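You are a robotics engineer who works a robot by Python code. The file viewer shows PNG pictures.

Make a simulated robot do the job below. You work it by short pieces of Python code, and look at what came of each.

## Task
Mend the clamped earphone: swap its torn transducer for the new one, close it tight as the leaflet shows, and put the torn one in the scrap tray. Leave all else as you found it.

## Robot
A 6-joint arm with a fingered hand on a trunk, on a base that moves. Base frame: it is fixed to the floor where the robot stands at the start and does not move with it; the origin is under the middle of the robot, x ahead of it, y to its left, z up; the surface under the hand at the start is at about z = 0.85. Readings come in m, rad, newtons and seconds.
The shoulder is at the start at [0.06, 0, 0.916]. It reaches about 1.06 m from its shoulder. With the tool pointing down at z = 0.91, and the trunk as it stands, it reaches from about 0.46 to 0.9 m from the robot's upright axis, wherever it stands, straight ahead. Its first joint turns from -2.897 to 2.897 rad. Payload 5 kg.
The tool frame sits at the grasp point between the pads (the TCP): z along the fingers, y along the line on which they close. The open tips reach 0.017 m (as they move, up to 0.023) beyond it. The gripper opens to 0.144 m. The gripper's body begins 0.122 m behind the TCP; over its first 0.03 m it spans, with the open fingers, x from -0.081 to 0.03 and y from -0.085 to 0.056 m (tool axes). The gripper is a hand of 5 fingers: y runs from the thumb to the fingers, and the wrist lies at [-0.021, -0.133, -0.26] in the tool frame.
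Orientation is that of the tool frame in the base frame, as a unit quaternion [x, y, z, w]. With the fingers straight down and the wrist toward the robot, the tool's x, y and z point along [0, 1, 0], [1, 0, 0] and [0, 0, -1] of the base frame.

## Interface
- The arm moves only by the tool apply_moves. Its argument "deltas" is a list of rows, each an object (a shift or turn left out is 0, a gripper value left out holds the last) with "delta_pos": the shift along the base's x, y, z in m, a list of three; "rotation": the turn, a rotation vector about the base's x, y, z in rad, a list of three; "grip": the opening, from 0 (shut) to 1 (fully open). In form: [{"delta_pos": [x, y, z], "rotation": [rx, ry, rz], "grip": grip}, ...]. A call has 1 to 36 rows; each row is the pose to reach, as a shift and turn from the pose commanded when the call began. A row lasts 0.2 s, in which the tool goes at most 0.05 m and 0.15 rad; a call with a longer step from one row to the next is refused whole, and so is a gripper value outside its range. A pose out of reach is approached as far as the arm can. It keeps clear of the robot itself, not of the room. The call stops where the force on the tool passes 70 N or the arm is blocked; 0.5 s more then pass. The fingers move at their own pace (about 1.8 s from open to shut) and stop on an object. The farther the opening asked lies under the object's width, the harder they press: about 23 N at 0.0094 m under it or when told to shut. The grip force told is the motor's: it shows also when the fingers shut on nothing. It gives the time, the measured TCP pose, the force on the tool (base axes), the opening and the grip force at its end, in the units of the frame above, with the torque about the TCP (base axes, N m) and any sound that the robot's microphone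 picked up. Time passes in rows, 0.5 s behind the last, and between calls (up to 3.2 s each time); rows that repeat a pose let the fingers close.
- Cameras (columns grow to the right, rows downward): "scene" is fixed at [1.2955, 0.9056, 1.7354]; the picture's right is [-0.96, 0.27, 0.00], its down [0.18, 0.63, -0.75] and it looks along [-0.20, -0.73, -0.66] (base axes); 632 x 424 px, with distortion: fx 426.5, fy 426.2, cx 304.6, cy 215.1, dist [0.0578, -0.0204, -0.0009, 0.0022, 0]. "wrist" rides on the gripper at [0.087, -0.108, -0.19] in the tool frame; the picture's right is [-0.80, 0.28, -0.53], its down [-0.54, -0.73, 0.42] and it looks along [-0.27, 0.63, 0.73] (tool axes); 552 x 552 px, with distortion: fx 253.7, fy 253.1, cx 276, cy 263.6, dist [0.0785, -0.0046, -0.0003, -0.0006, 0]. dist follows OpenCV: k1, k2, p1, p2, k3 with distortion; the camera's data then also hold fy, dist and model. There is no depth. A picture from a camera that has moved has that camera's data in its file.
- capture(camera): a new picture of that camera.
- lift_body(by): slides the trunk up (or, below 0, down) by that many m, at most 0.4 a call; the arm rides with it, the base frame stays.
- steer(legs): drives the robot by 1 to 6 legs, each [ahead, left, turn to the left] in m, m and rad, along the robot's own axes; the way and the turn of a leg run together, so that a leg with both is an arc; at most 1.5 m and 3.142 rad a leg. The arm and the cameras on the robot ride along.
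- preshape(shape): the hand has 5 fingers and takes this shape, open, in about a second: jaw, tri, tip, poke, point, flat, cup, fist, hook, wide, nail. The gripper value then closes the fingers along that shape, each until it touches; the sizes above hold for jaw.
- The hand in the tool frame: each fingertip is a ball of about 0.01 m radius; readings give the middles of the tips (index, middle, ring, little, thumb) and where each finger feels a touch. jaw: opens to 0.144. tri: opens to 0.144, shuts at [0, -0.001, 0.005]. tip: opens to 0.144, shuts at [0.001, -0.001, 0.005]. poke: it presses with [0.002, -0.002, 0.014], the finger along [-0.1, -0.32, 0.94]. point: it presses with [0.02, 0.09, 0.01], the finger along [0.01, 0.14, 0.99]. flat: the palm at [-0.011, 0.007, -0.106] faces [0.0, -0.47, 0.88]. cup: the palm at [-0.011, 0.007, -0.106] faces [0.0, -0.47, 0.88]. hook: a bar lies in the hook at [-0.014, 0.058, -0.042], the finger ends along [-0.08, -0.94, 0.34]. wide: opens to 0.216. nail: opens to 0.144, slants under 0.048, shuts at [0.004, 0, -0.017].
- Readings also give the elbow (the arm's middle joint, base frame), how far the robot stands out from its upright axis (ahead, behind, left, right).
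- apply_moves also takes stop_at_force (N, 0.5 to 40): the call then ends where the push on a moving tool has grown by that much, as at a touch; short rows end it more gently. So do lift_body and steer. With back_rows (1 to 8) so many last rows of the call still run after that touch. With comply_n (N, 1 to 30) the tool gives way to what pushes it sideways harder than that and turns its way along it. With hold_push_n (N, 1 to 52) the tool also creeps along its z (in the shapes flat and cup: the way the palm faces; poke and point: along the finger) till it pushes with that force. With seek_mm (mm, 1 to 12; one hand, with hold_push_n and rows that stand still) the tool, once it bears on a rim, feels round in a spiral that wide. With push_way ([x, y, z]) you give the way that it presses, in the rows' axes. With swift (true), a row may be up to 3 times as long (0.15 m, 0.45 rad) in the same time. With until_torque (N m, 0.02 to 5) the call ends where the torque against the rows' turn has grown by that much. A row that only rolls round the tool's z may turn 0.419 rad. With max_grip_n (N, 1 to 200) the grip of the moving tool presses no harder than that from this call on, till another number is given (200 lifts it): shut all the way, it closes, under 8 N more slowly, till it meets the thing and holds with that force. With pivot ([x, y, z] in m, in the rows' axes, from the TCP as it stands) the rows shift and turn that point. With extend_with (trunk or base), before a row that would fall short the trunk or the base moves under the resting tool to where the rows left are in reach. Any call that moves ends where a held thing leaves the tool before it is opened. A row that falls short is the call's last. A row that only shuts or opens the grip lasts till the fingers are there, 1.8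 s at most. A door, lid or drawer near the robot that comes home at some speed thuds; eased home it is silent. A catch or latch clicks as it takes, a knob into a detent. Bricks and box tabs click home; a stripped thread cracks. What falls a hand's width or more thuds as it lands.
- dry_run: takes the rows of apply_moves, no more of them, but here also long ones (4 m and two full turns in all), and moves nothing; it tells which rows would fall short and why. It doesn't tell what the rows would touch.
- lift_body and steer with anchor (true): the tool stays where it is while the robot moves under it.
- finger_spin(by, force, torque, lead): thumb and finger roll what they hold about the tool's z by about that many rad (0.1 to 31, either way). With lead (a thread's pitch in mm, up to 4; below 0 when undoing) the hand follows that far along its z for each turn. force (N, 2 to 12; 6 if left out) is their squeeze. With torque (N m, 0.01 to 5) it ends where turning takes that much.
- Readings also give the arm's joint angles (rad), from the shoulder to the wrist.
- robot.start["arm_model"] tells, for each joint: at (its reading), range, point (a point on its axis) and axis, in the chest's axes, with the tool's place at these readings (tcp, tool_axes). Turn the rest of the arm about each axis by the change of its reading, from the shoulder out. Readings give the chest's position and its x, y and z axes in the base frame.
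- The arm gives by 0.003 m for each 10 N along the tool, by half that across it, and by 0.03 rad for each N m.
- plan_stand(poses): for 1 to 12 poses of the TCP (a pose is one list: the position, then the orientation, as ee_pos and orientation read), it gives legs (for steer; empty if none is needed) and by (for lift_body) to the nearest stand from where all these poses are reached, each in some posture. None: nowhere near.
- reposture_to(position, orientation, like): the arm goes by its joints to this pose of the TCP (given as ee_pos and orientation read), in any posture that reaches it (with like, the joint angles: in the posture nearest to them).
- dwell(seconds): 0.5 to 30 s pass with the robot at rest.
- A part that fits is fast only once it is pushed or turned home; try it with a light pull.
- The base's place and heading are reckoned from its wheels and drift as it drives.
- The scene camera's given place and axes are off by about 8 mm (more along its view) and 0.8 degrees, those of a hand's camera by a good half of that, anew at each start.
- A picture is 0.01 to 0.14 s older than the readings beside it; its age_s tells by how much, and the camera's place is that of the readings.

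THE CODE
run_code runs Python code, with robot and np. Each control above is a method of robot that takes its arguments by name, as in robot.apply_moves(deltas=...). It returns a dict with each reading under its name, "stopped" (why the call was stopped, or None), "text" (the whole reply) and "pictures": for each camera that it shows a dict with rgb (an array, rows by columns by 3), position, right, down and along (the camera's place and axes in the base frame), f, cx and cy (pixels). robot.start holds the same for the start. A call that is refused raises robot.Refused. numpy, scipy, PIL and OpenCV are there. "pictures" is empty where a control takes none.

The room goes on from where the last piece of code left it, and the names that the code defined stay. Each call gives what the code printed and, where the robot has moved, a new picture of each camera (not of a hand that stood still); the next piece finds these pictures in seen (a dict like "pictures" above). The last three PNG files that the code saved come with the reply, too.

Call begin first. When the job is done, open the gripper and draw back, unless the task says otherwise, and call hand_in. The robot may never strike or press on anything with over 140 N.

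Request:
begin()

```text
The code runs in /workdir/runs/start0.
t: 0.0
ee_pos: [0.5441, 0.124, 0.9967]
orientation: [0.708, 0.707, 0.0, 0.0]
wrist_force: [-0.2, 0.0, 1.0]
torque: [-0.01, -0.03, 0.0]
opening: 0.1437
grasp_force: 0.1
shape: jaw
fingertips: [[0.0095, 0.0804, 0.0048], [-0.0159, 0.0818, 0.0059], [-0.0399, 0.0832, -0.0005], [-0.061, 0.0798, -0.0264], [0.0006, -0.0824, 0.0029]]
joint angles: [-0.281, -0.243, 0.0, 1.936, -0.485, 0.974, 0.12]
elbow: [0.0156, -0.0125, 1.2694]
trunk travel left (down, up): [-0.325, 0.265]
robot x, y, heading: [-0.0005, -0.001, 0.001]
stands out: [0.652, 0.319, 0.319, 0.319]
chest position: [-0.0003, -0.0006, 0.9155]
chest axes: [[1.0, 0.0, -0.0004], [0.0, 1.0, -0.0006], [0.0004, 0.0006, 1.0]]
at 0 s; pictures: scene, wrist
```

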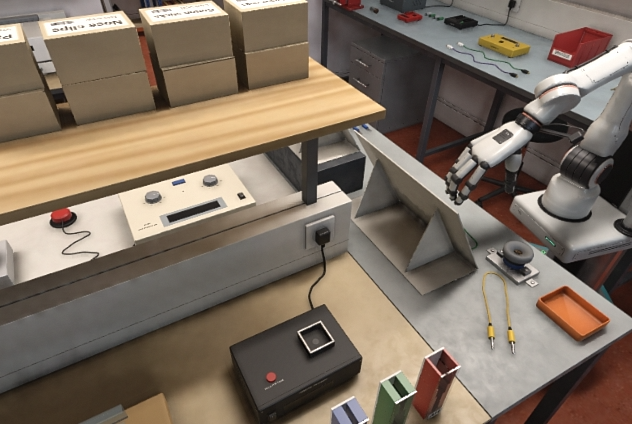

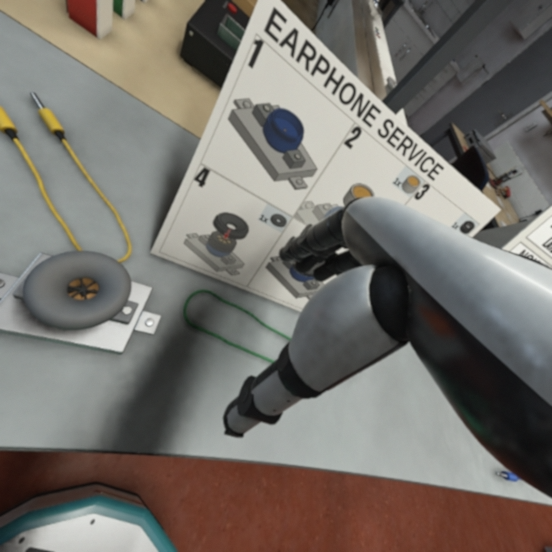

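```python
from PIL import Image
import cv2, json
print(robot.start.keys())
for k,v in robot.start['pictures'].items():
    print(k,{a:b for a,b in v.items() if a!='rgb'})
print(robot.start['arm_model'])
def save(img,name,box=None,s=2):
    im=Image.fromarray(img)
    if box: im=im.crop(box)
    im=im.resize((int(im.width*s),int(im.height*s)),Image.LANCZOS); im.save(name)
save(robot.start['pictures']['scene']['rgb'],'a.png',(330,100,632,400),4)
save(robot.start['pictures']['wrist']['rgb'],'b.png',None,2.5)
```

```text
dict_keys(['stopped', 'text', 't', 'ee_pos', 'orientation', 'wrist_force', 'torque', 'opening', 'grasp_force', 'shape', 'fingertips', 'joint angles', 'elbow', 'trunk travel left (down, up)', 'robot x, y, heading', 'stands out', 'chest position', 'chest axes', 'pictures', 'arm_model'])
scene {'position': array([1.2955, 0.9056, 1.7354]), 'right': array([-0.9624,  0.2715,  0.    ]), 'down': array([ 0.1782,  0.6317, -0.7545]), 'along': array([-0.2048, -0.7261, -0.6563]), 'f': 426.5, 'cx': 304.6, 'cy': 215.1, 'fy': 426.2, 'dist': array([ 0.0578, -0.0204, -0.0009,  0.0022,  0.    ]), 'model': 'radial', 'age_s': 0.089}
wrist {'position': array([0.4376, 0.2103, 1.1875]), 'right': array([ 0.2849, -0.7961,  0.534 ]), 'down': array([-0.7261, -0.5429, -0.4219]), 'along': array([ 0.6258, -0.2675, -0.7327]), 'f': 253.7, 'cx': 276.0, 'cy': 263.6, 'fy': 253.1, 'dist': array([ 0.0785, -0.0046, -0.0003, -0.0006,  0.    ]), 'model': 'radial', 'age_s': 0.099}
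{'at': [-0.281, -0.24295, 0.0, 1.93574, -0.4859, 0.97477, 0.12113], 'range': [[-2.86234, 2.86234], [-1.46608, 2.05949], [0.0, 0.0], [0.03491, 2.56563], [-2.86234, 2.86234], [-2.86234, 2.86234], [-3.00197, 3.00197]], 'point': [[0.0597, -0.0005, -0.1714], [0.0596, -0.0006, 0.0003], [0.035, -0.0077, 0.1033], [0.0142, -0.0139, 0.353], [0.144, 0.0236, 0.376], [0.41, 0.1004, 0.3422], [0.4522, 0.1004, 0.2863]], 'axis': [[0.0004, 0.0006, -1.0], [-0.2773, 0.9608, 0.0005], [0.0, 0.0, 0.0], [-0.2773, 0.9608, 0.0005], [0.9537, 0.2753, -0.1211], [0.2176, 0.86, -0.4616], [0.6022, 0.0007, -0.7984]], 'slides': [False, False, False, False, False, False, False], 'tcp': [0.5435, 0.1219, 0.0821], 'tool_axes': [[-0.0001, 1.0, 0.0008], [1.0, 0.0001, 0.0005], [0.0005, 0.0008, -1.0]]}
at 0 s; pictures: a.png, b.png
```

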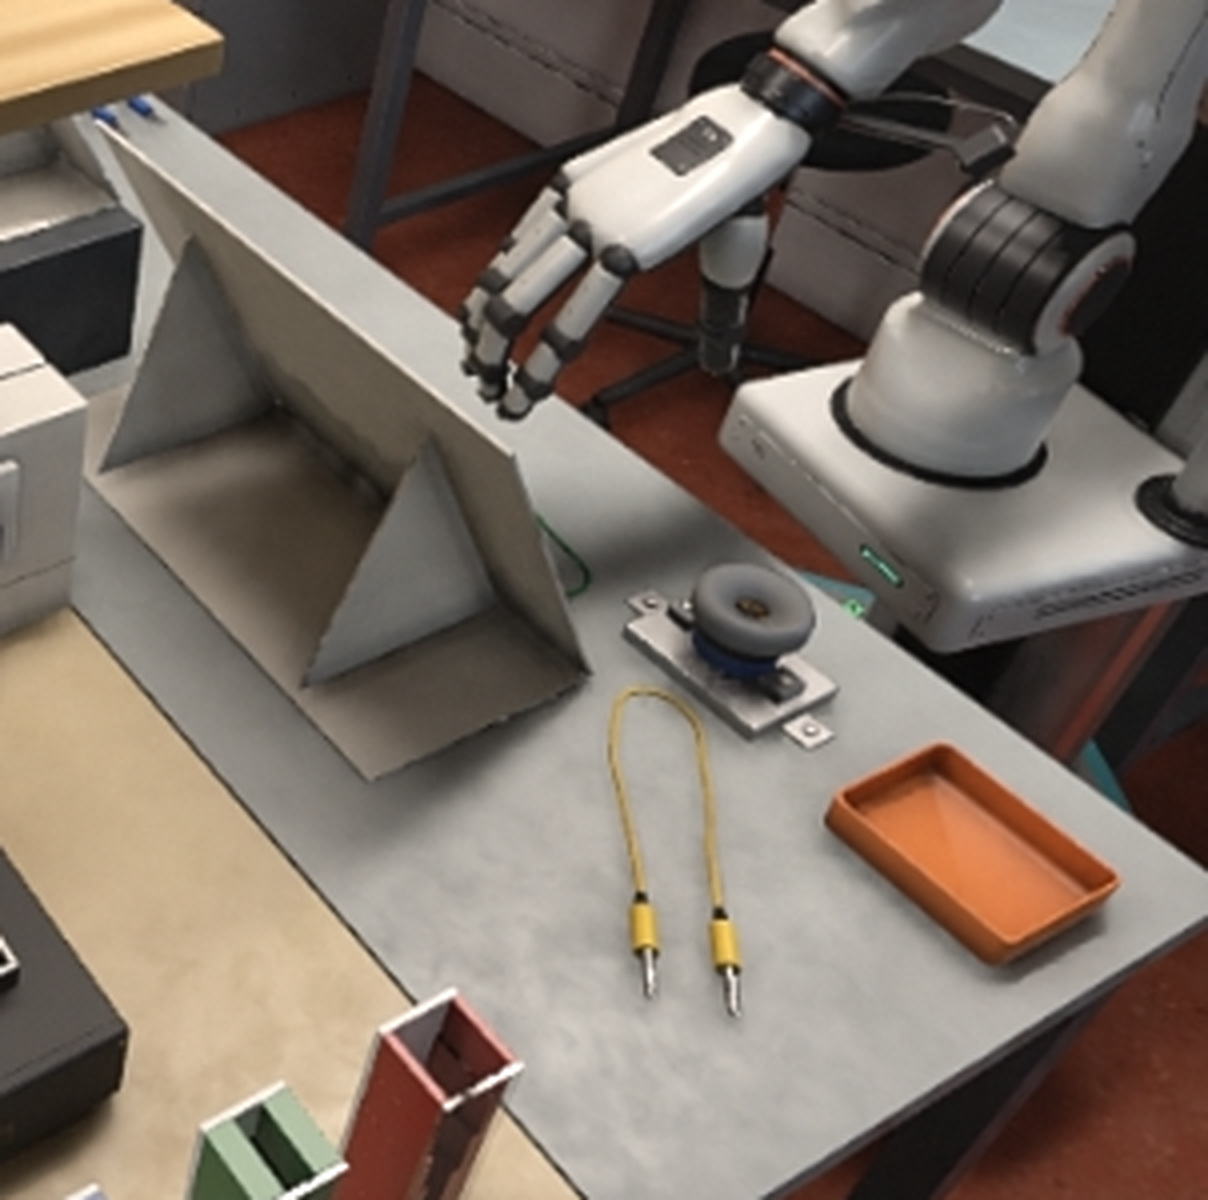

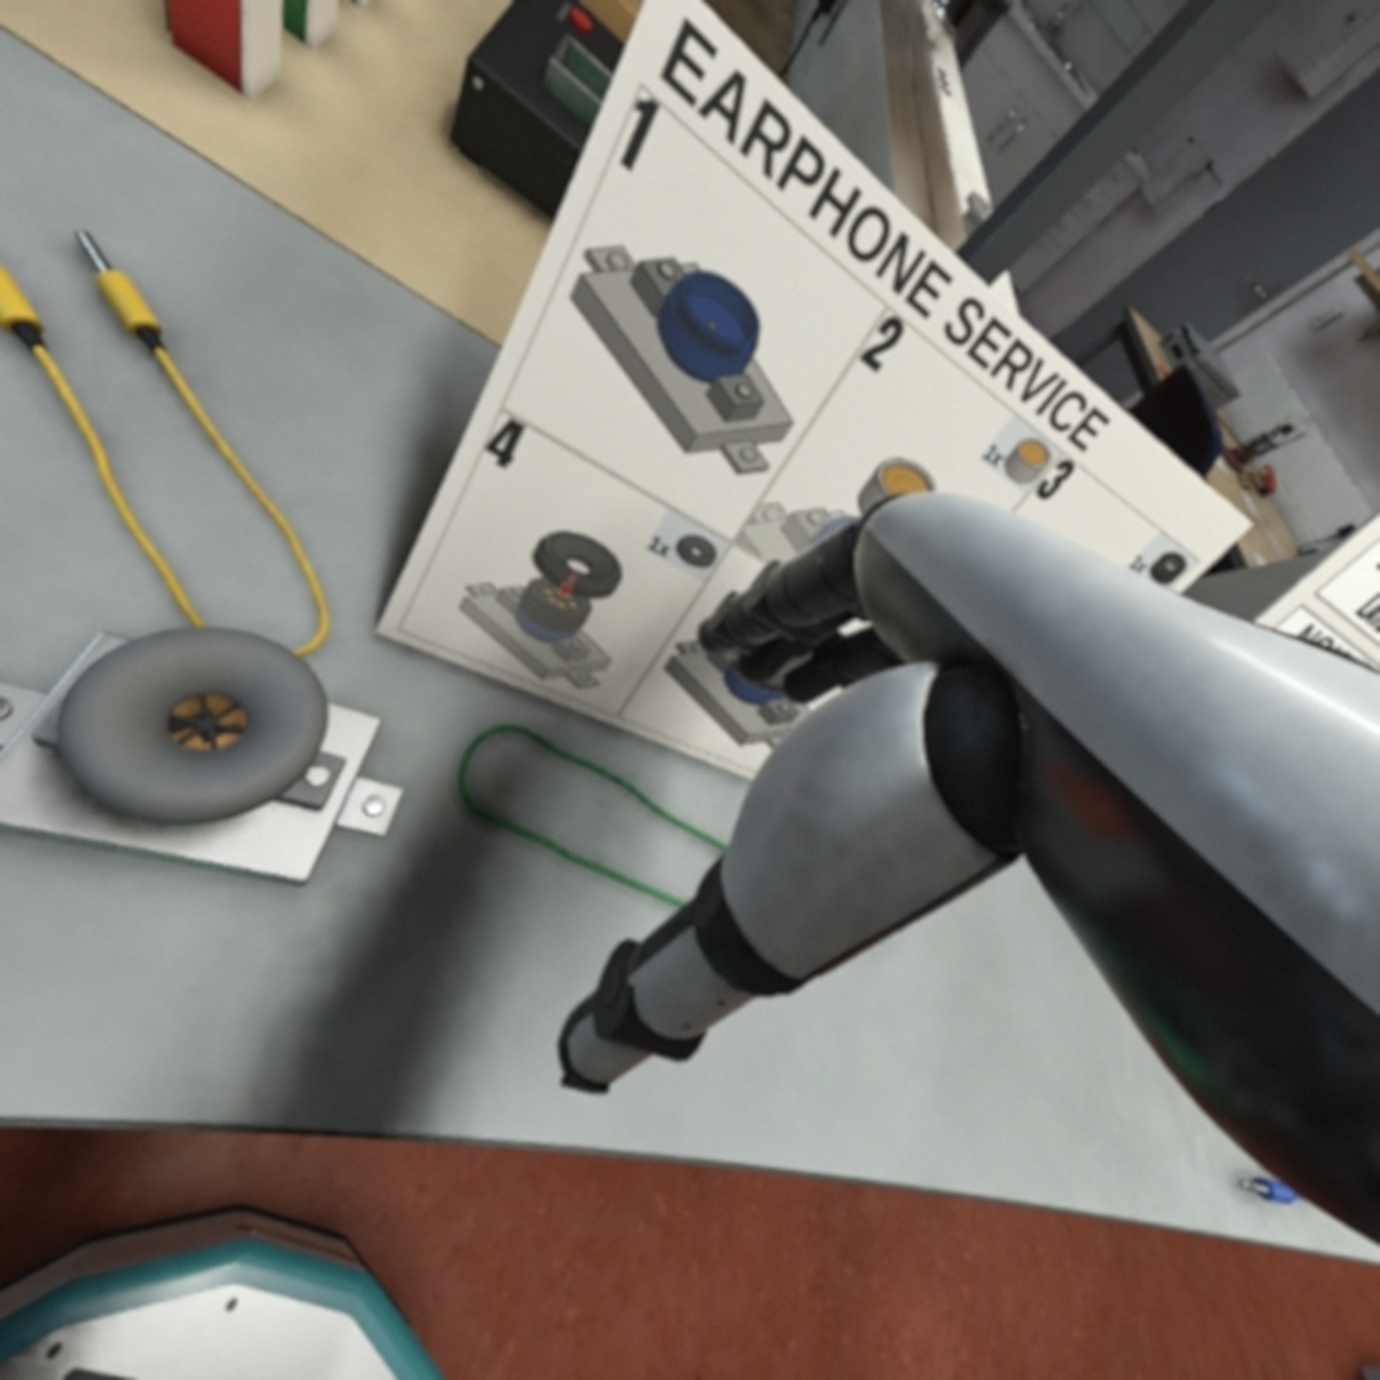

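```python
from scipy.spatial.transform import Rotation as R, Slerp
np.set_printoptions(precision=4,suppress=True)
def KD(c): return np.array([[c['f'],0,c['cx']],[0,c['fy'],c['cy']],[0,0,1.]]), np.array(c['dist'],float)
def RM(c):
    M=np.array([c['right'],c['down'],c['along']],float).T
    u,s,vt=np.linalg.svd(M); return u@vt
def ray(c,uv):
    K,D=KD(c); p=cv2.undistortPointsIter(np.array([[uv]],float),K,D,None,None,(3,50,1e-9))[0,0]
    d=RM(c)@np.array([p[0],p[1],1]); return np.array(c['position'],float),d/np.linalg.norm(d)
def onz(c,uv,z):
    o,d=ray(c,uv); return o+d*(z-o[2])/d[2]
def proj(c,P):
    P=np.atleast_2d(np.array(P,float)); Q=(P-c['position'])@RM(c); K,D=KD(c)
    return cv2.projectPoints(Q,np.zeros(3),np.zeros(3),K,D)[0][:,0]
def tri(obs):
    A=np.zeros((3,3));b=np.zeros(3);rs=[]
    for c,uv in obs:
        o,d=ray(c,uv);M=np.eye(3)-np.outer(d,d);A+=M;b+=M@o;rs.append((o,M))
    p=np.linalg.solve(A,b);return p,[float(np.linalg.norm(M@(p-o))) for o,M in rs]
S0=robot.start['pictures']['scene'];W0=robot.start['pictures']['wrist']
print('ear',tri([(S0,(330+752/4,100+605/4)),(W0,(208/2.5,720/2.5))]))
print('tab',tri([(S0,(330+650/4,100+602/4)),(W0,(373/2.5,805/2.5))]))
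print('leaf bl',tri([(S0,(330+590/4,100+675/4)),(W0,(378/2.5,632/2.5))]))
print('leaf tr',tri([(S0,(330+100/4,100+125/4)),(W0,(1250/2.5,525/2.5))]))
print('plug',tri([(S0,(330+650/4,100+995/4)),(W0,(83/2.5,235/2.5))]))
for n,uv in dict(t1=(940,745),t2=(1118,880),t3=(1000,950),t4=(830,805)).items(): print(n,onz(S0,(330+uv[0]/4,100+uv[1]/4),0.87))
for n,uv in dict(edge1=(0,1120),edge2=(1380,1262),blue=(1270,1190)).items(): print(n,onz(W0,np.array(uv)/2.5,0.85))
print(onz(S0,(632,330),.85),onz(S0,(492,420),.85))
```

```text
ear (array([0.5241, 0.2768, 0.8983]), [0.0013753121531355076, 0.0013753121531355243])
tab (array([0.539 , 0.2116, 0.8414]), [0.0020356185045520467, 0.0020356185045519995])
leaf bl (array([0.6201, 0.2619, 0.842 ]), [0.0025721936589628977, 0.0025721936589628816])
leaf tr (array([ 0.8511, -0.1244,  1.101 ]), [0.0051374395168137885, 0.005137439516813947])
plug (array([0.7323, 0.4902, 0.8475]), [0.003476472921150238, 0.003476472921150392])
t1 [0.4631 0.3945 0.87  ]
t2 [0.4374 0.5066 0.87  ]
t3 [0.5377 0.5286 0.87  ]
t4 [0.5606 0.4169 0.87  ]
edge1 [0.4079 0.2451 0.85  ]
edge2 [ 0.6049 -0.6783  0.85  ]
blue [ 0.6072 -0.5381  0.85  ]
[0.3899 0.5337 0.85  ] [0.8281 0.6326 0.85  ]
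at 0 s; pictures: none, as the robot has not moved
```

```python
last=dict(robot.start)
cmd={'p':np.array(last['ee_pos'],float),'R':R.from_quat([np.sqrt(.5),np.sqrt(.5),0,0])}
R0=R.from_quat([np.sqrt(.5),np.sqrt(.5),0,0])
def show(r,extra=()):
    print({k:r.get(k) for k in ('stopped','t','ee_pos','orientation','wrist_force','torque','opening','grasp_force')+tuple(extra)})
def upd(r):
    global last
    last=r; return r
def cur(): return np.array(last['ee_pos'],float),R.from_quat(last['orientation'])
def rows_to(p,Rt=None,grip=None,step=0.03,rstep=0.12,hold=0):
    p0,Rc=cur()
    dp=np.array(p,float)-p0 if p is not None else np.zeros(3)
    rv=(Rt*Rc.inv()).as_rotvec() if Rt is not None else np.zeros(3)
    n=max(1,int(np.ceil(max(np.linalg.norm(dp)/step,np.linalg.norm(rv)/rstep))))
    rows=[]
    for i in range(1,n+1):
        row={'delta_pos':(dp*i/n).tolist(),'rotation':(rv*i/n).tolist()}
        if grip is not None: row['grip']=grip
        rows.append(row)
    return rows+[rows[-1]]*hold
def go(p,Rt=None,grip=None,step=0.03,rstep=0.12,hold=1,quiet=False,**kw):
    r=upd(robot.apply_moves(deltas=rows_to(p,Rt,grip,step,rstep,hold),**kw))
    if not quiet or r['stopped']: show(r)
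    return r
def Rz(deg): return R.from_euler('z',deg,degrees=True)
r=go([0.52,-0.08,1.10],R0)
print(r['text'])
W1=r['pictures']['wrist']; save(W1['rgb'],'b.png',None,2.5)
```

```text
{'stopped': None, 't': 2.1, 'ee_pos': [0.521, -0.0784, 1.1014], 'orientation': [0.707, 0.707, 0.001, 0.0], 'wrist_force': [0.1, 0.3, -0.3], 'torque': [-0.01, -0.01, 0.01], 'opening': 0.1437, 'grasp_force': 0.0}
t: 2.1
ee_pos: [0.521, -0.0784, 1.1014]
orientation: [0.707, 0.707, 0.001, 0.0]
wrist_force: [0.1, 0.3, -0.3]
torque: [-0.01, -0.01, 0.01]
opening: 0.1437
grasp_force: 0.0
shape: jaw
fingertips: [[0.0095, 0.0804, 0.0048], [-0.0159, 0.0818, 0.0059], [-0.0399, 0.0832, -0.0005], [-0.061, 0.0798, -0.0264], [0.0006, -0.0824, 0.0029]]
joint angles: [0.304, -0.276, 0.0, 1.707, -0.154, 1.29, -0.7]
elbow: [0.0033, 0.0181, 1.2682]
joints allow a turn about the tool's z of: [2.094, -1.571]
trunk travel left (down, up): [-0.325, 0.265]
robot x, y, heading: [-0.0005, -0.001, 0.001]
stands out: [0.628, 0.319, 0.319, 0.319]
chest position: [-0.0004, -0.001, 0.9154]
chest axes: [[1.0, 0.0001, -0.0004], [-0.0001, 1.0, -0.0003], [0.0004, 0.0003, 1.0]]
Traceback (most recent call last):
  File "code3", line 29, in <module>
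    W1=r['pictures']['wrist']; save(W1['rgb'],'b.png',None,2.5)
       ~~~~~~~~~~~~~^^^^^^^^^
KeyError: 'wrist'
at 2 s; pictures: scene, wrist
```

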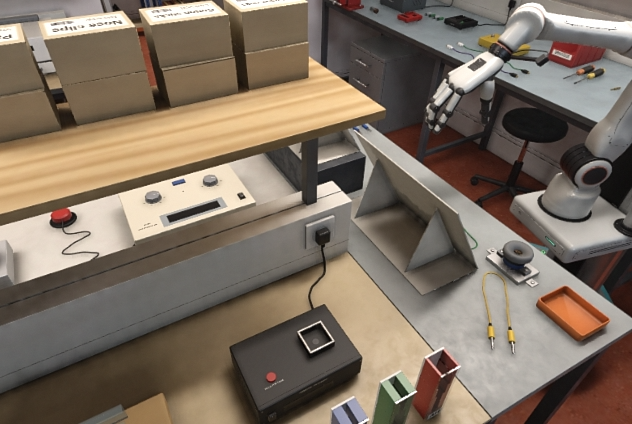

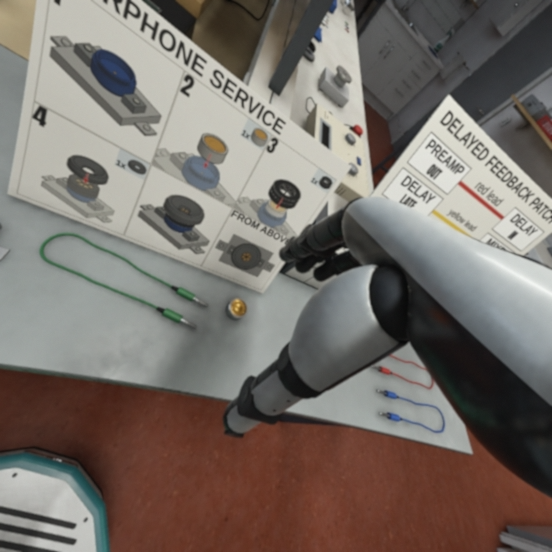

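```python
W1=seen['wrist']; save(W1['rgb'],'b.png',(0,0,360,360),4)
print(onz(W1,(236,306),0.86))
print(tri([(W0,(378/2.5,632/2.5)),(W1,(8,193))]),tri([(W0,(1250/2.5,525/2.5)),(W1,(348,169))]))
```

```text
[ 0.6369 -0.1058  0.86  ]
(array([0.6167, 0.2584, 0.8529]), [0.0005887475663957769, 0.0005887475663956785]) (array([ 0.8392, -0.119 ,  1.1063]), [0.0015210168278053467, 0.0015210168278052935])
at 2 s; pictures: b.png
```

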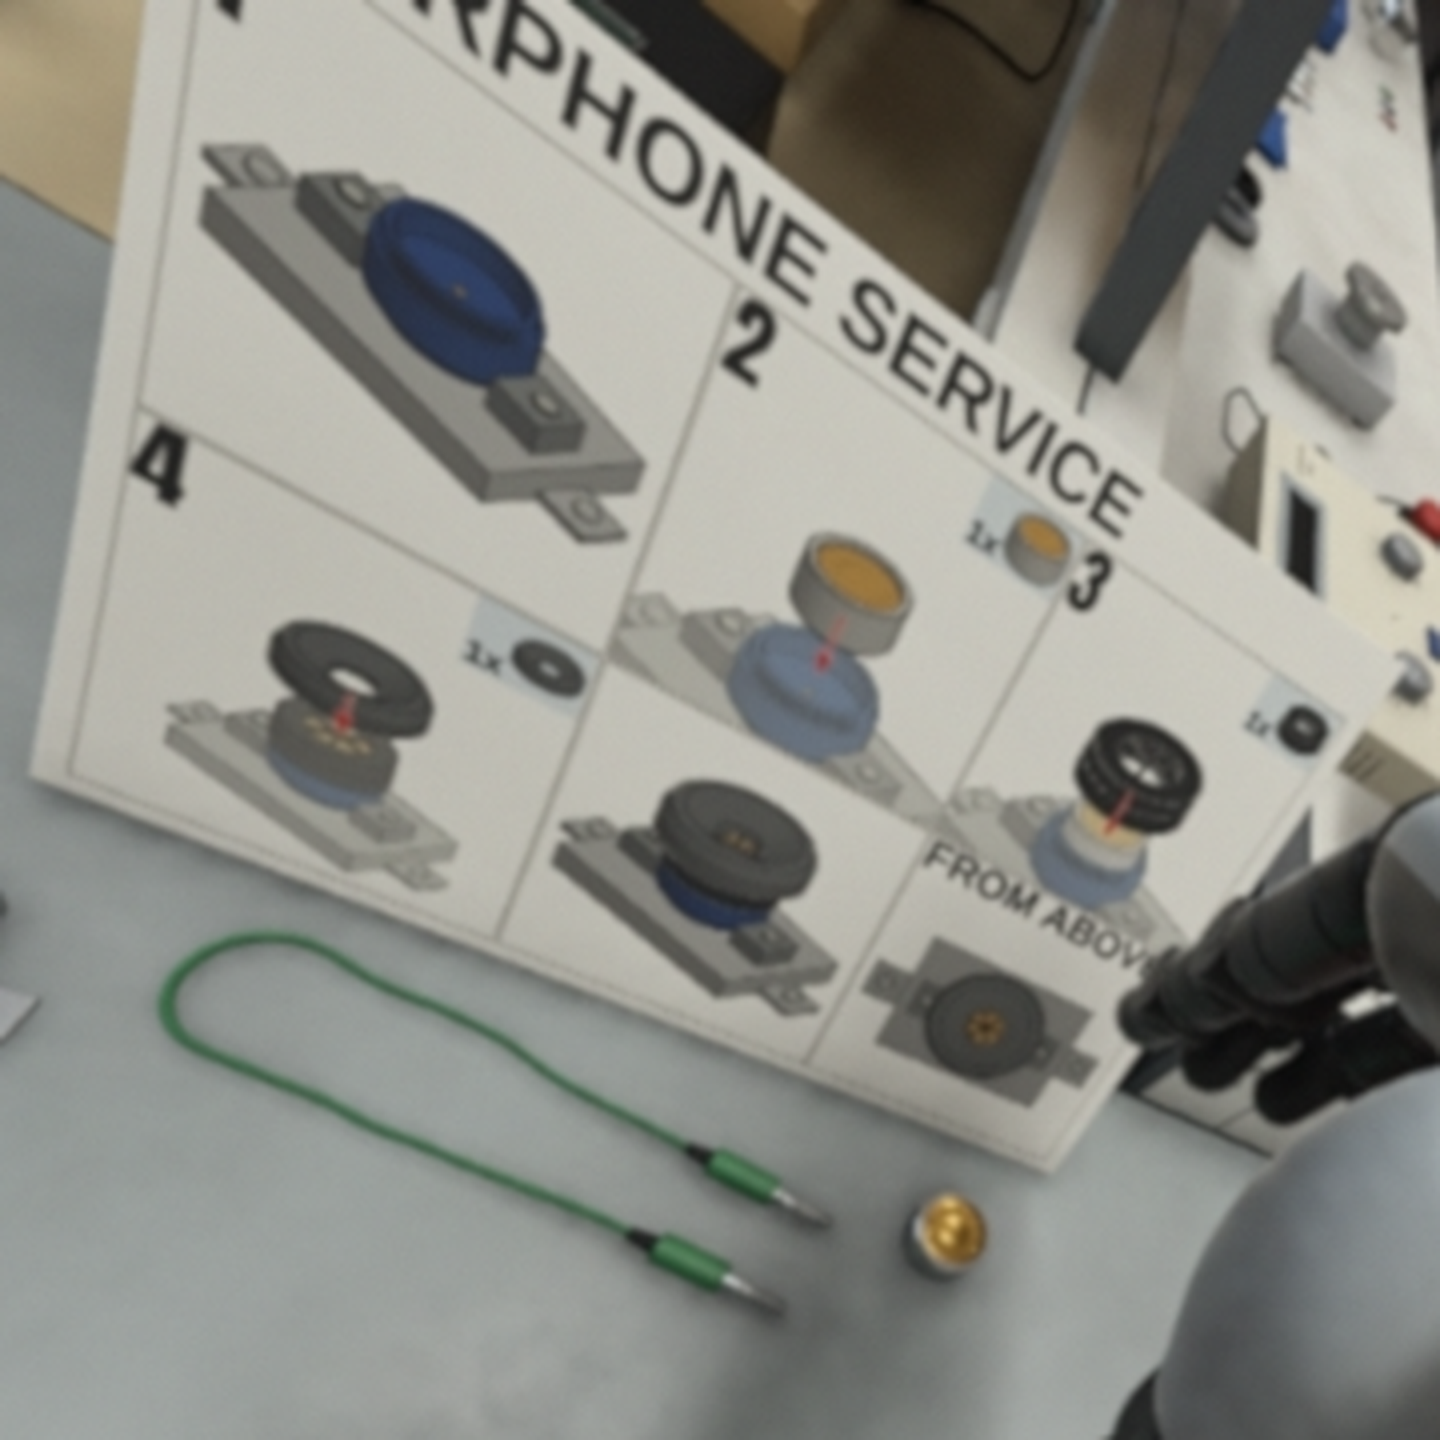

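```python
BL=np.array([0.6167,0.2584,0.8529]); TR=np.array([0.8392,-0.119,1.1063]); BR=onz(W1,(1050/4,1172/4),0.853)
print(BR)
def rect(c,name,O,ex,ey,w,h,res):
    us,vs=np.meshgrid(np.arange(0,w,res),np.arange(0,h,res))
    P=O+us[...,None]*ex+vs[...,None]*ey
    uv=proj(c,P.reshape(-1,3)).reshape(us.shape+(2,)).astype(np.float32)
    im=cv2.remap(c['rgb'],uv[...,0],uv[...,1],cv2.INTER_CUBIC)
    if name: Image.fromarray(im).save(name)
    return im
ex=(BR-BL);Lw=np.linalg.norm(ex);ex/=Lw; up=TR-BR; up-=ex*(up@ex); Lh=np.linalg.norm(up); up/=Lh
print(Lw,Lh,ex,up)
def leaf(c,name): rect(c,name,BL+up*(Lh+.01)-ex*.01,ex,-up,Lw+.02,Lh+.02,0.0003)
r=go([0.62,-0.15,1.0],R0)
W2=robot.capture(camera='wrist')['pictures']['wrist']
leaf(W1,'a.png');leaf(W2,'c.png');save(W2['rgb'],'b.png',(0,0,360,360),4)
```

```text
[ 0.6983 -0.1484  0.853 ]
0.41492691388943415 0.29131966950373495 [ 0.1968 -0.9805  0.0002] [0.4842 0.0974 0.8695]
{'stopped': None, 't': 4.6, 'ee_pos': [0.6193, -0.1553, 1.0003], 'orientation': [0.708, 0.707, 0.0, 0.0], 'wrist_force': [0.1, -0.8, 0.5], 'torque': [0.0, -0.02, 0.0], 'opening': 0.1438, 'grasp_force': 0.2}
at 5 s; pictures: scene, wrist, a.png, c.png, b.png
```

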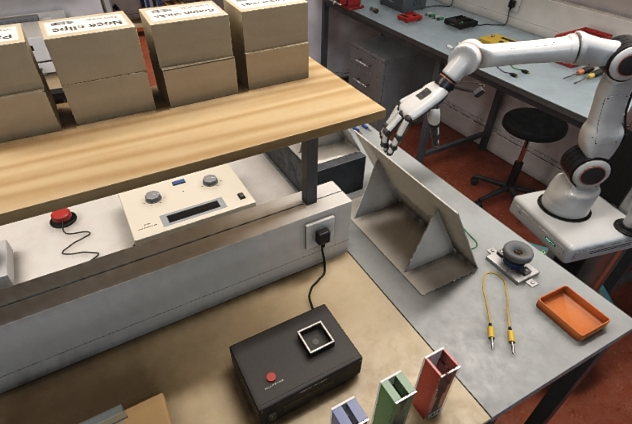

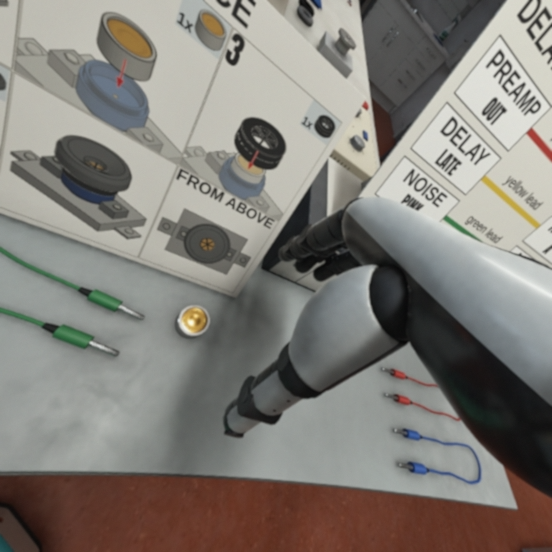

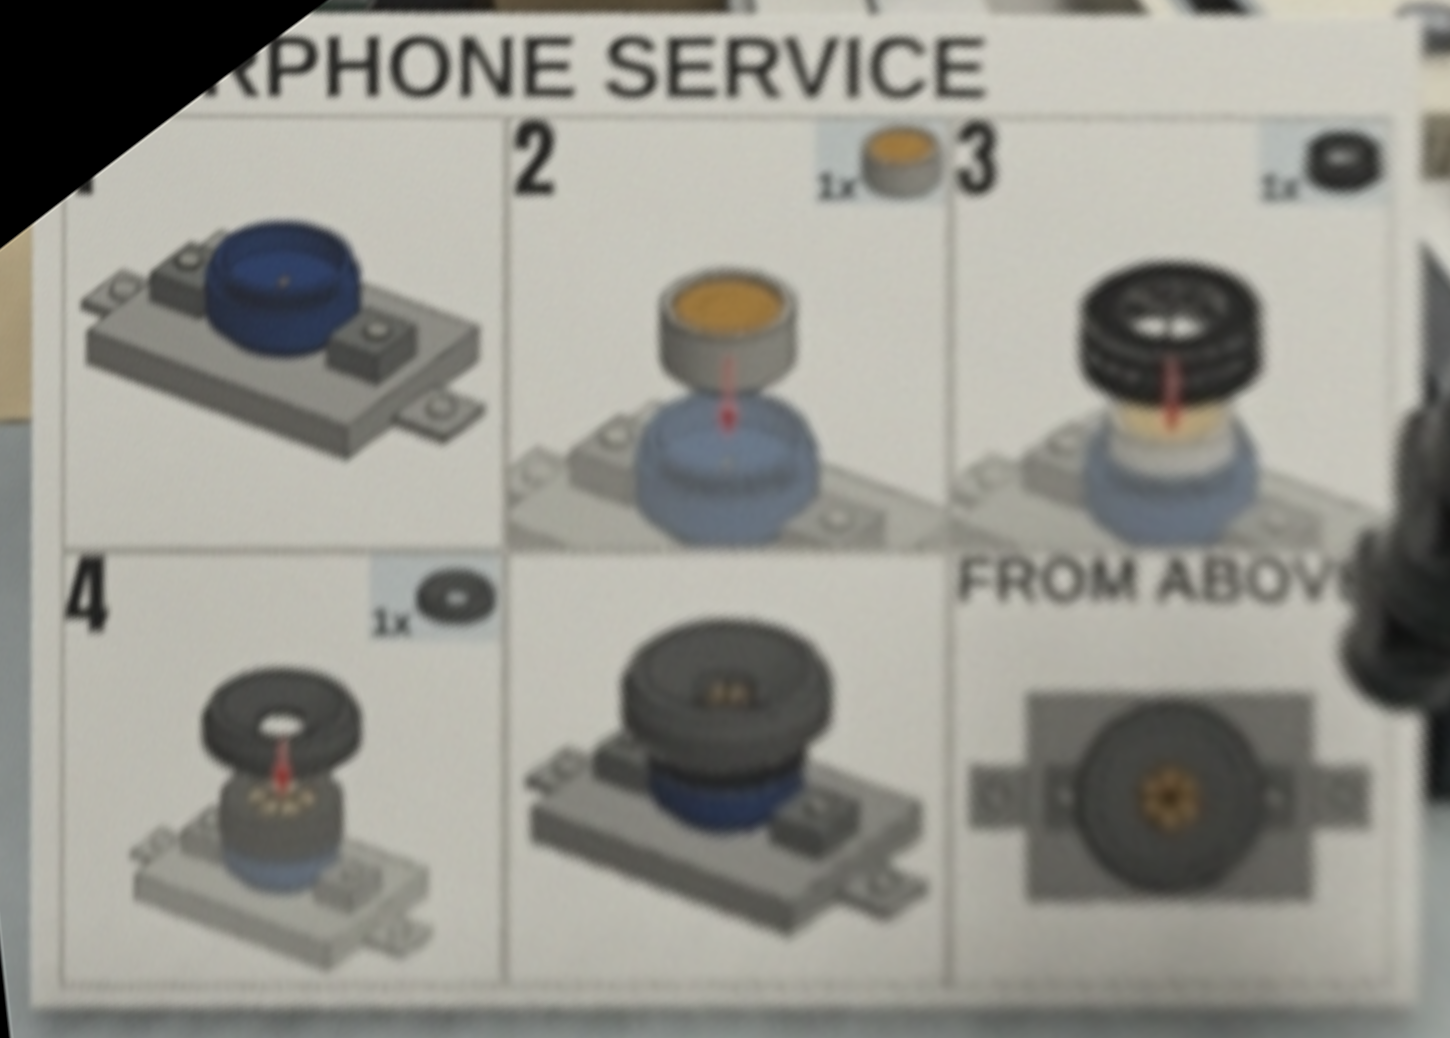

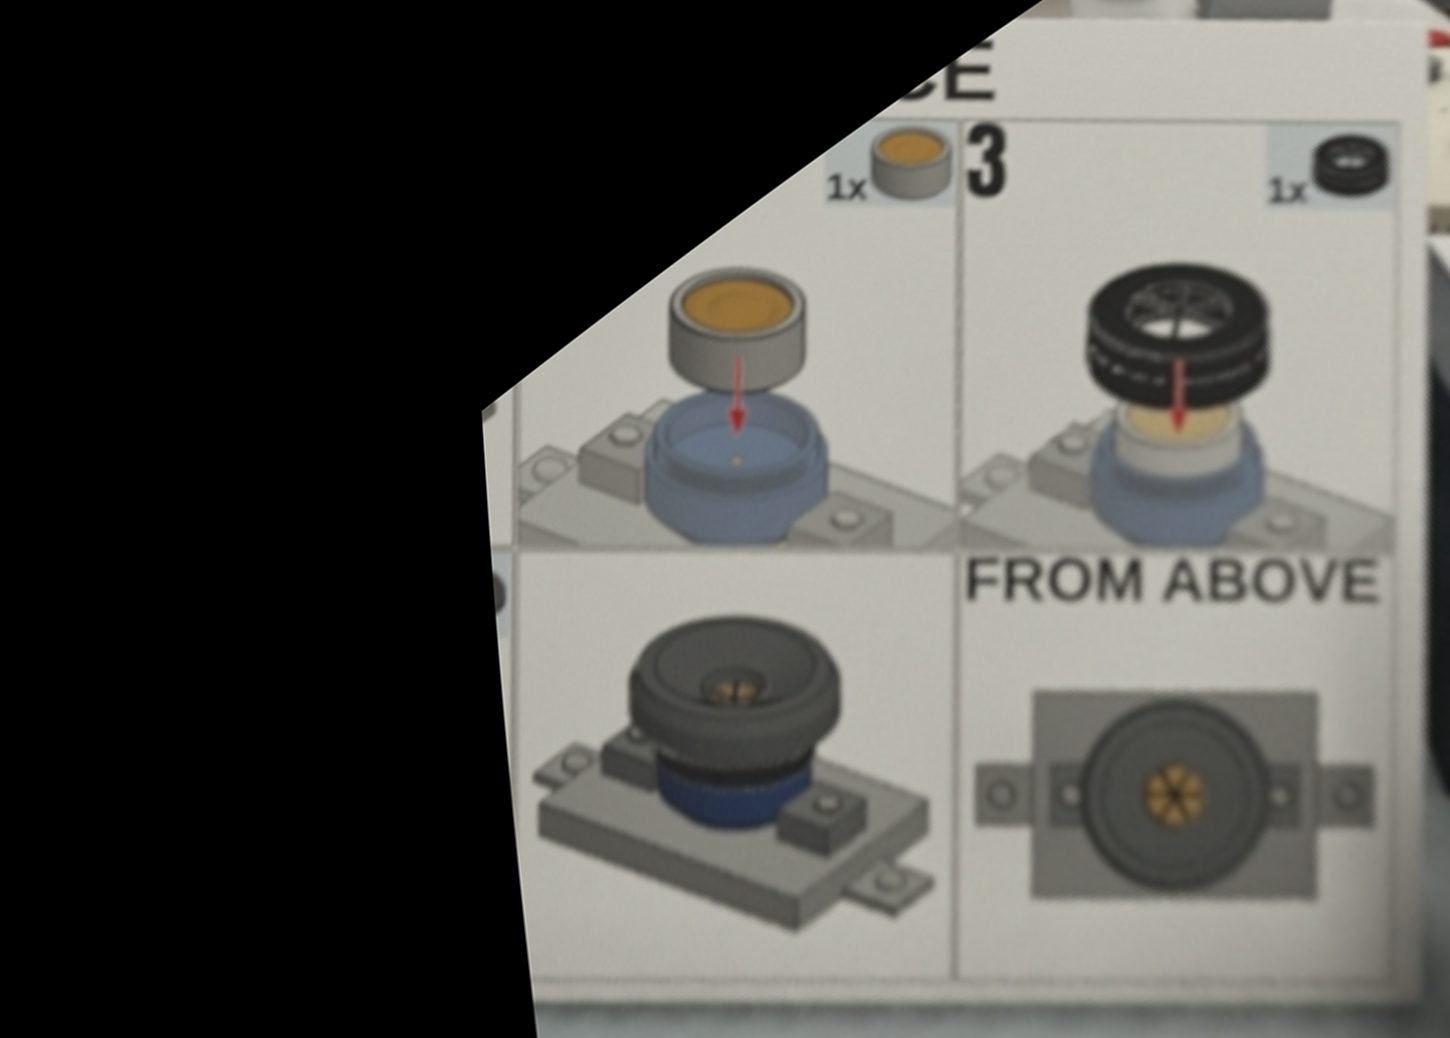

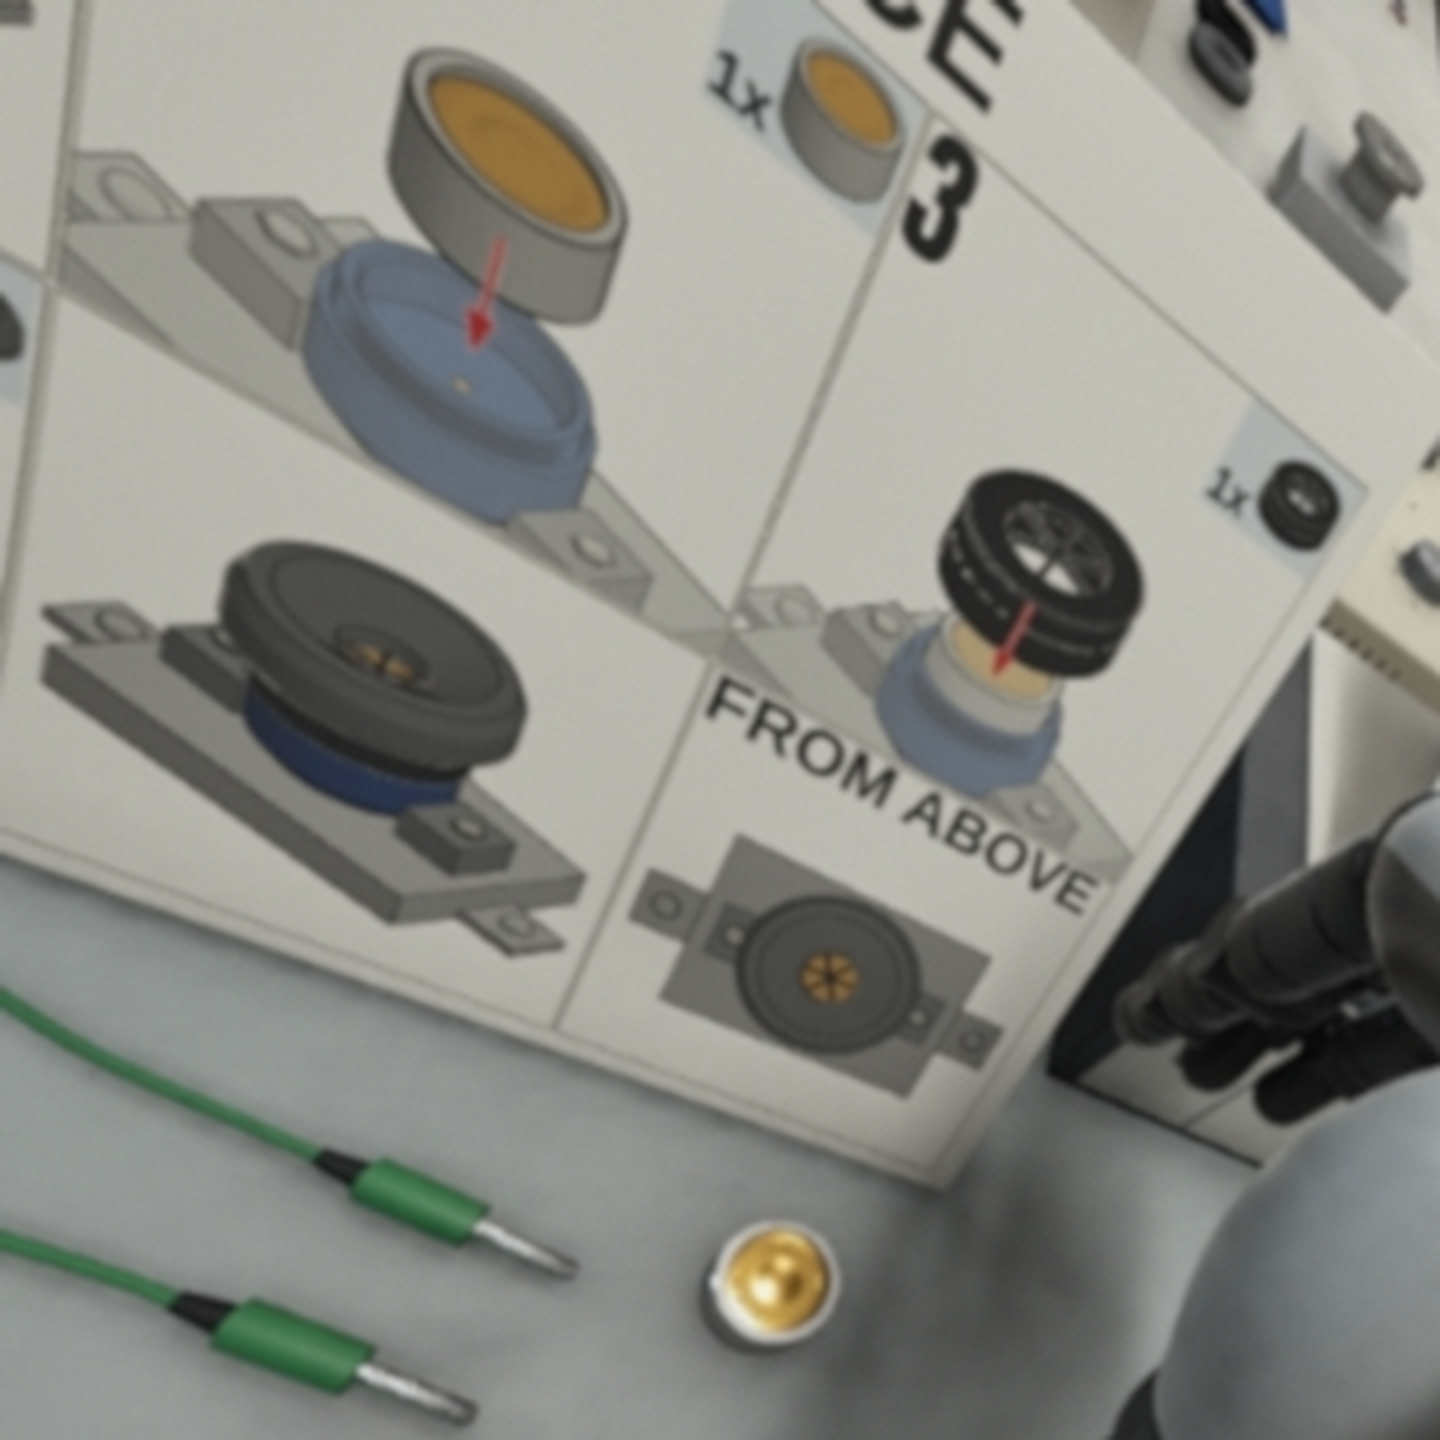

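```python
r=upd(robot.dwell(seconds=0.5));show(r)
def cap():
    r=robot.capture(camera='wrist'); c=r['pictures']['wrist']; 
    c=dict(c); c['ee']=np.array(r.get('ee_pos',last['ee_pos'])); c['q']=np.array(r.get('orientation',last['orientation'])); c['tips']=r.get('fingertips',last.get('fingertips'))
    return c
def crop(c,P,name,h=70,s=8):
    u,v=proj(c,P)[0]; u=int(round(u));v=int(round(v))
    box=(u-h,v-h,u+h,v+h); save(c['rgb'],name,box,s); print(name,box,s); return box
W2b=cap()
go([0.50,-0.05,1.03],R0)
go([0.50,0.20,1.0],R0,hold=2)
W3=cap(); crop(W3,[0.524,0.277,0.89],'a.png',90,6)
go([0.52,0.29,0.98],R0,hold=2)
W4=cap(); crop(W4,[0.524,0.277,0.89],'b.png',90,6)
print(W4['ee'],W4['q'])
```

```text
{'stopped': None, 't': 5.1, 'ee_pos': [0.6193, -0.1553, 1.0002], 'orientation': [0.708, 0.707, 0.0, 0.0], 'wrist_force': [-0.3, -0.8, -0.4], 'torque': [-0.02, -0.01, -0.01], 'opening': 0.1438, 'grasp_force': 0.0}
{'stopped': None, 't': 7.0, 'ee_pos': [0.4987, -0.0473, 1.0291], 'orientation': [0.708, 0.707, 0.0, 0.001], 'wrist_force': [0.2, -0.5, -0.5], 'torque': [-0.01, -0.01, 0.03], 'opening': 0.1438, 'grasp_force': 0.1}
{'stopped': None, 't': 9.9, 'ee_pos': [0.5005, 0.2014, 1.0002], 'orientation': [0.708, 0.707, 0.0, 0.001], 'wrist_force': [-0.5, 0.4, -0.3], 'torque': [0.01, 0.0, 0.01], 'opening': 0.1438, 'grasp_force': 0.1}
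a.png (88, 206, 268, 386) 6
{'stopped': None, 't': 11.3, 'ee_pos': [0.5211, 0.2888, 0.98], 'orientation': [0.704, 0.71, -0.001, 0.001], 'wrist_force': [0.2, -0.8, 0.0], 'torque': [-0.01, -0.01, -0.02], 'opening': 0.1438, 'grasp_force': 0.2}
b.png (152, 252, 332, 432) 6
[0.5211 0.2888 0.98  ] [ 0.704  0.71  -0.001  0.001]
at 11 s; pictures: scene, wrist, a.png, b.png
```

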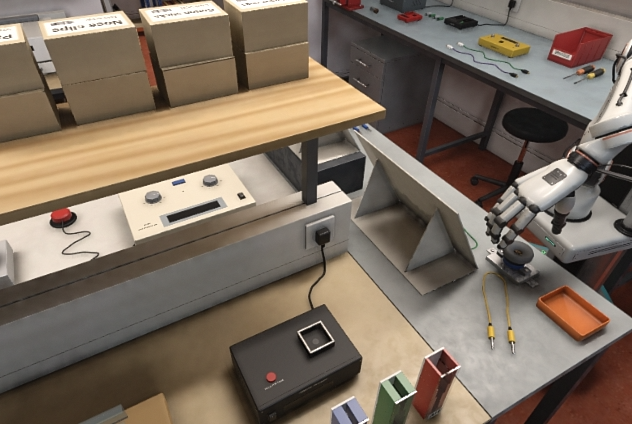

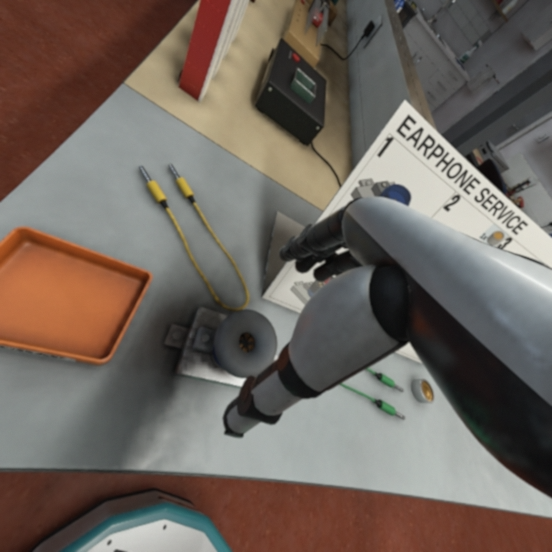

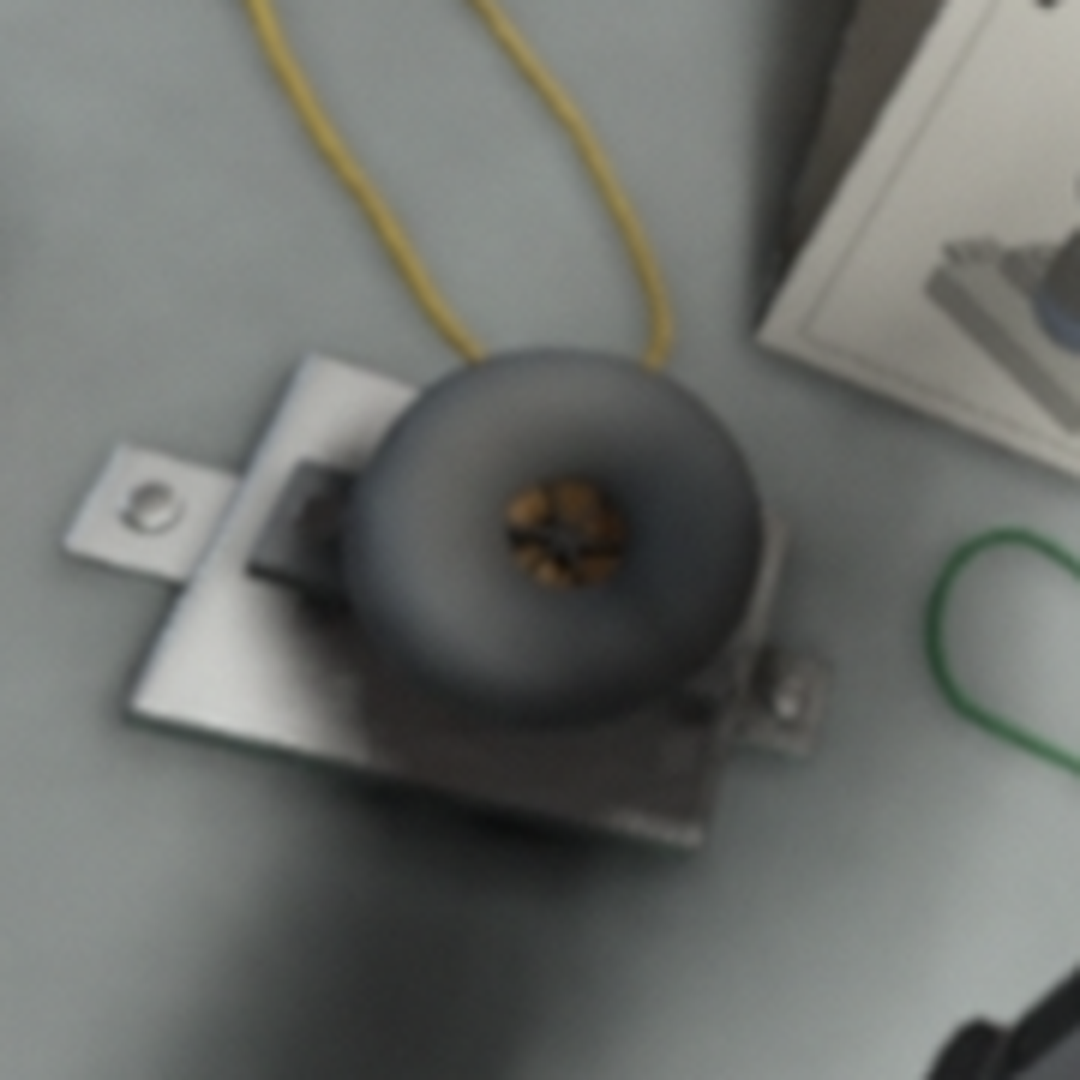

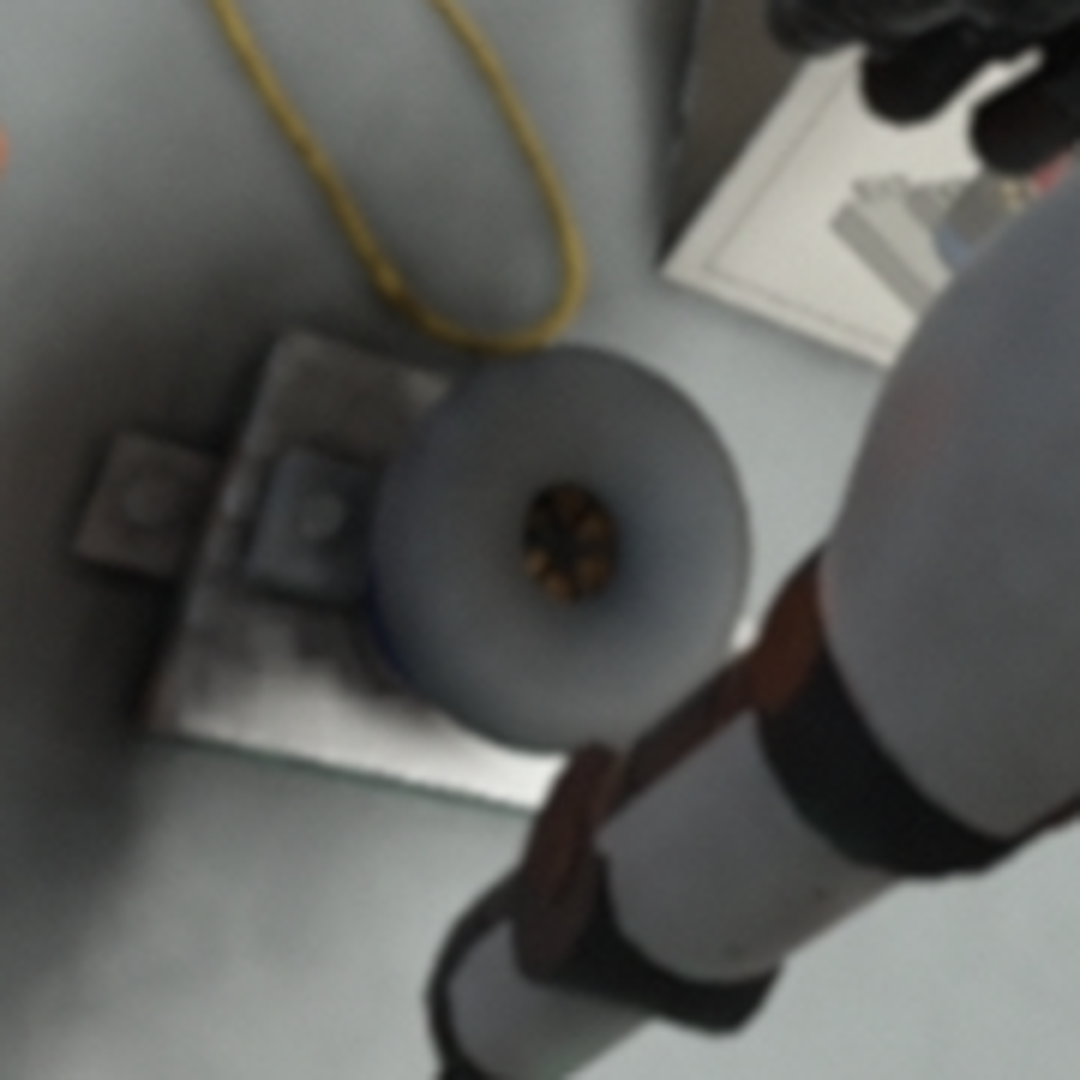

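```python
def dry(p,Rt):
    r=robot.dry_run(deltas=rows_to(p,Rt)); print(r['text'])
def Ry(d): return R.from_euler('y',d,degrees=True)
def Rx(d): return R.from_euler('x',d,degrees=True)
go([0.52,0.30,1.02],Rz(45)*R0,hold=2)
W5=cap(); save(W5['rgb'],'a.png',None,2.5); print(last['text'])
dry([0.52,0.30,1.02],Rz(90)*R0)
dry([0.52,0.15,0.99],Rz(30)*Ry(-30)*R0)
dry([0.52,0.30,0.99],Rz(30)*Ry(-30)*R0)
```

```text
{'stopped': None, 't': 13.1, 'ee_pos': [0.5192, 0.3008, 1.0207], 'orientation': [0.382, 0.924, 0.001, -0.003], 'wrist_force': [-0.8, 0.5, -0.3], 'torque': [0.01, -0.03, 0.03], 'opening': 0.1438, 'grasp_force': 0.2}
t: 13.1
ee_pos: [0.5192, 0.3008, 1.0207]
orientation: [0.382, 0.924, 0.001, -0.003]
wrist_force: [-0.8, 0.5, -0.3]
mean force: [-0.21, 0.57, 0.08]
torque: [0.01, -0.03, 0.03]
opening: 0.1438
grasp_force: 0.2
shape: jaw
fingertips: [[0.0095, 0.0804, 0.0048], [-0.0159, 0.0818, 0.0059], [-0.0399, 0.0832, -0.0005], [-0.0607, 0.0803, -0.0271], [0.0006, -0.0824, 0.0029]]
joint angles: [-0.459, -0.073, 0.0, 1.717, -0.024, 1.049, -0.705]
elbow: [0.0698, 0.0047, 1.2739]
joints allow a turn about the tool's z of: [2.269, -1.571]
trunk travel left (down, up): [-0.325, 0.265]
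robot x, y, heading: [-0.0005, -0.001, 0.001]
stands out: [0.634, 0.319, 0.379, 0.319]
chest position: [0.0005, 0.0015, 0.9163]
chest axes: [[1.0, 0.0, -0.0005], [0.0, 1.0, -0.001], [0.0005, 0.001, 1.0]]
every row is in reach
fingertips at the last pose, as now bent (base frame): [[0.511, 0.38, 1.014], [0.536, 0.38, 1.013], [0.559, 0.381, 1.019], [0.581, 0.378, 1.046], [0.52, 0.216, 1.017]]
would fall short: row 6 (row 6: the arm would meet the robot's body; short by 0.015 m and 0.052 rad; the last pose is in reach with the trunk moved by 0.05 m; with extend_with the robot looks for a place from which the rows are in reach)
fingertips at the last pose, as now bent (base frame): [[0.579, 0.192, 1.025], [0.592, 0.171, 1.025], [0.602, 0.15, 1.03], [0.599, 0.123, 1.052], [0.459, 0.114, 0.945]]
every row is in reach
fingertips at the last pose, as now bent (base frame): [[0.579, 0.342, 1.025], [0.592, 0.321, 1.025], [0.602, 0.3, 1.03], [0.599, 0.273, 1.052], [0.459, 0.264, 0.945]]
at 13 s; pictures: scene, wrist, a.png
```

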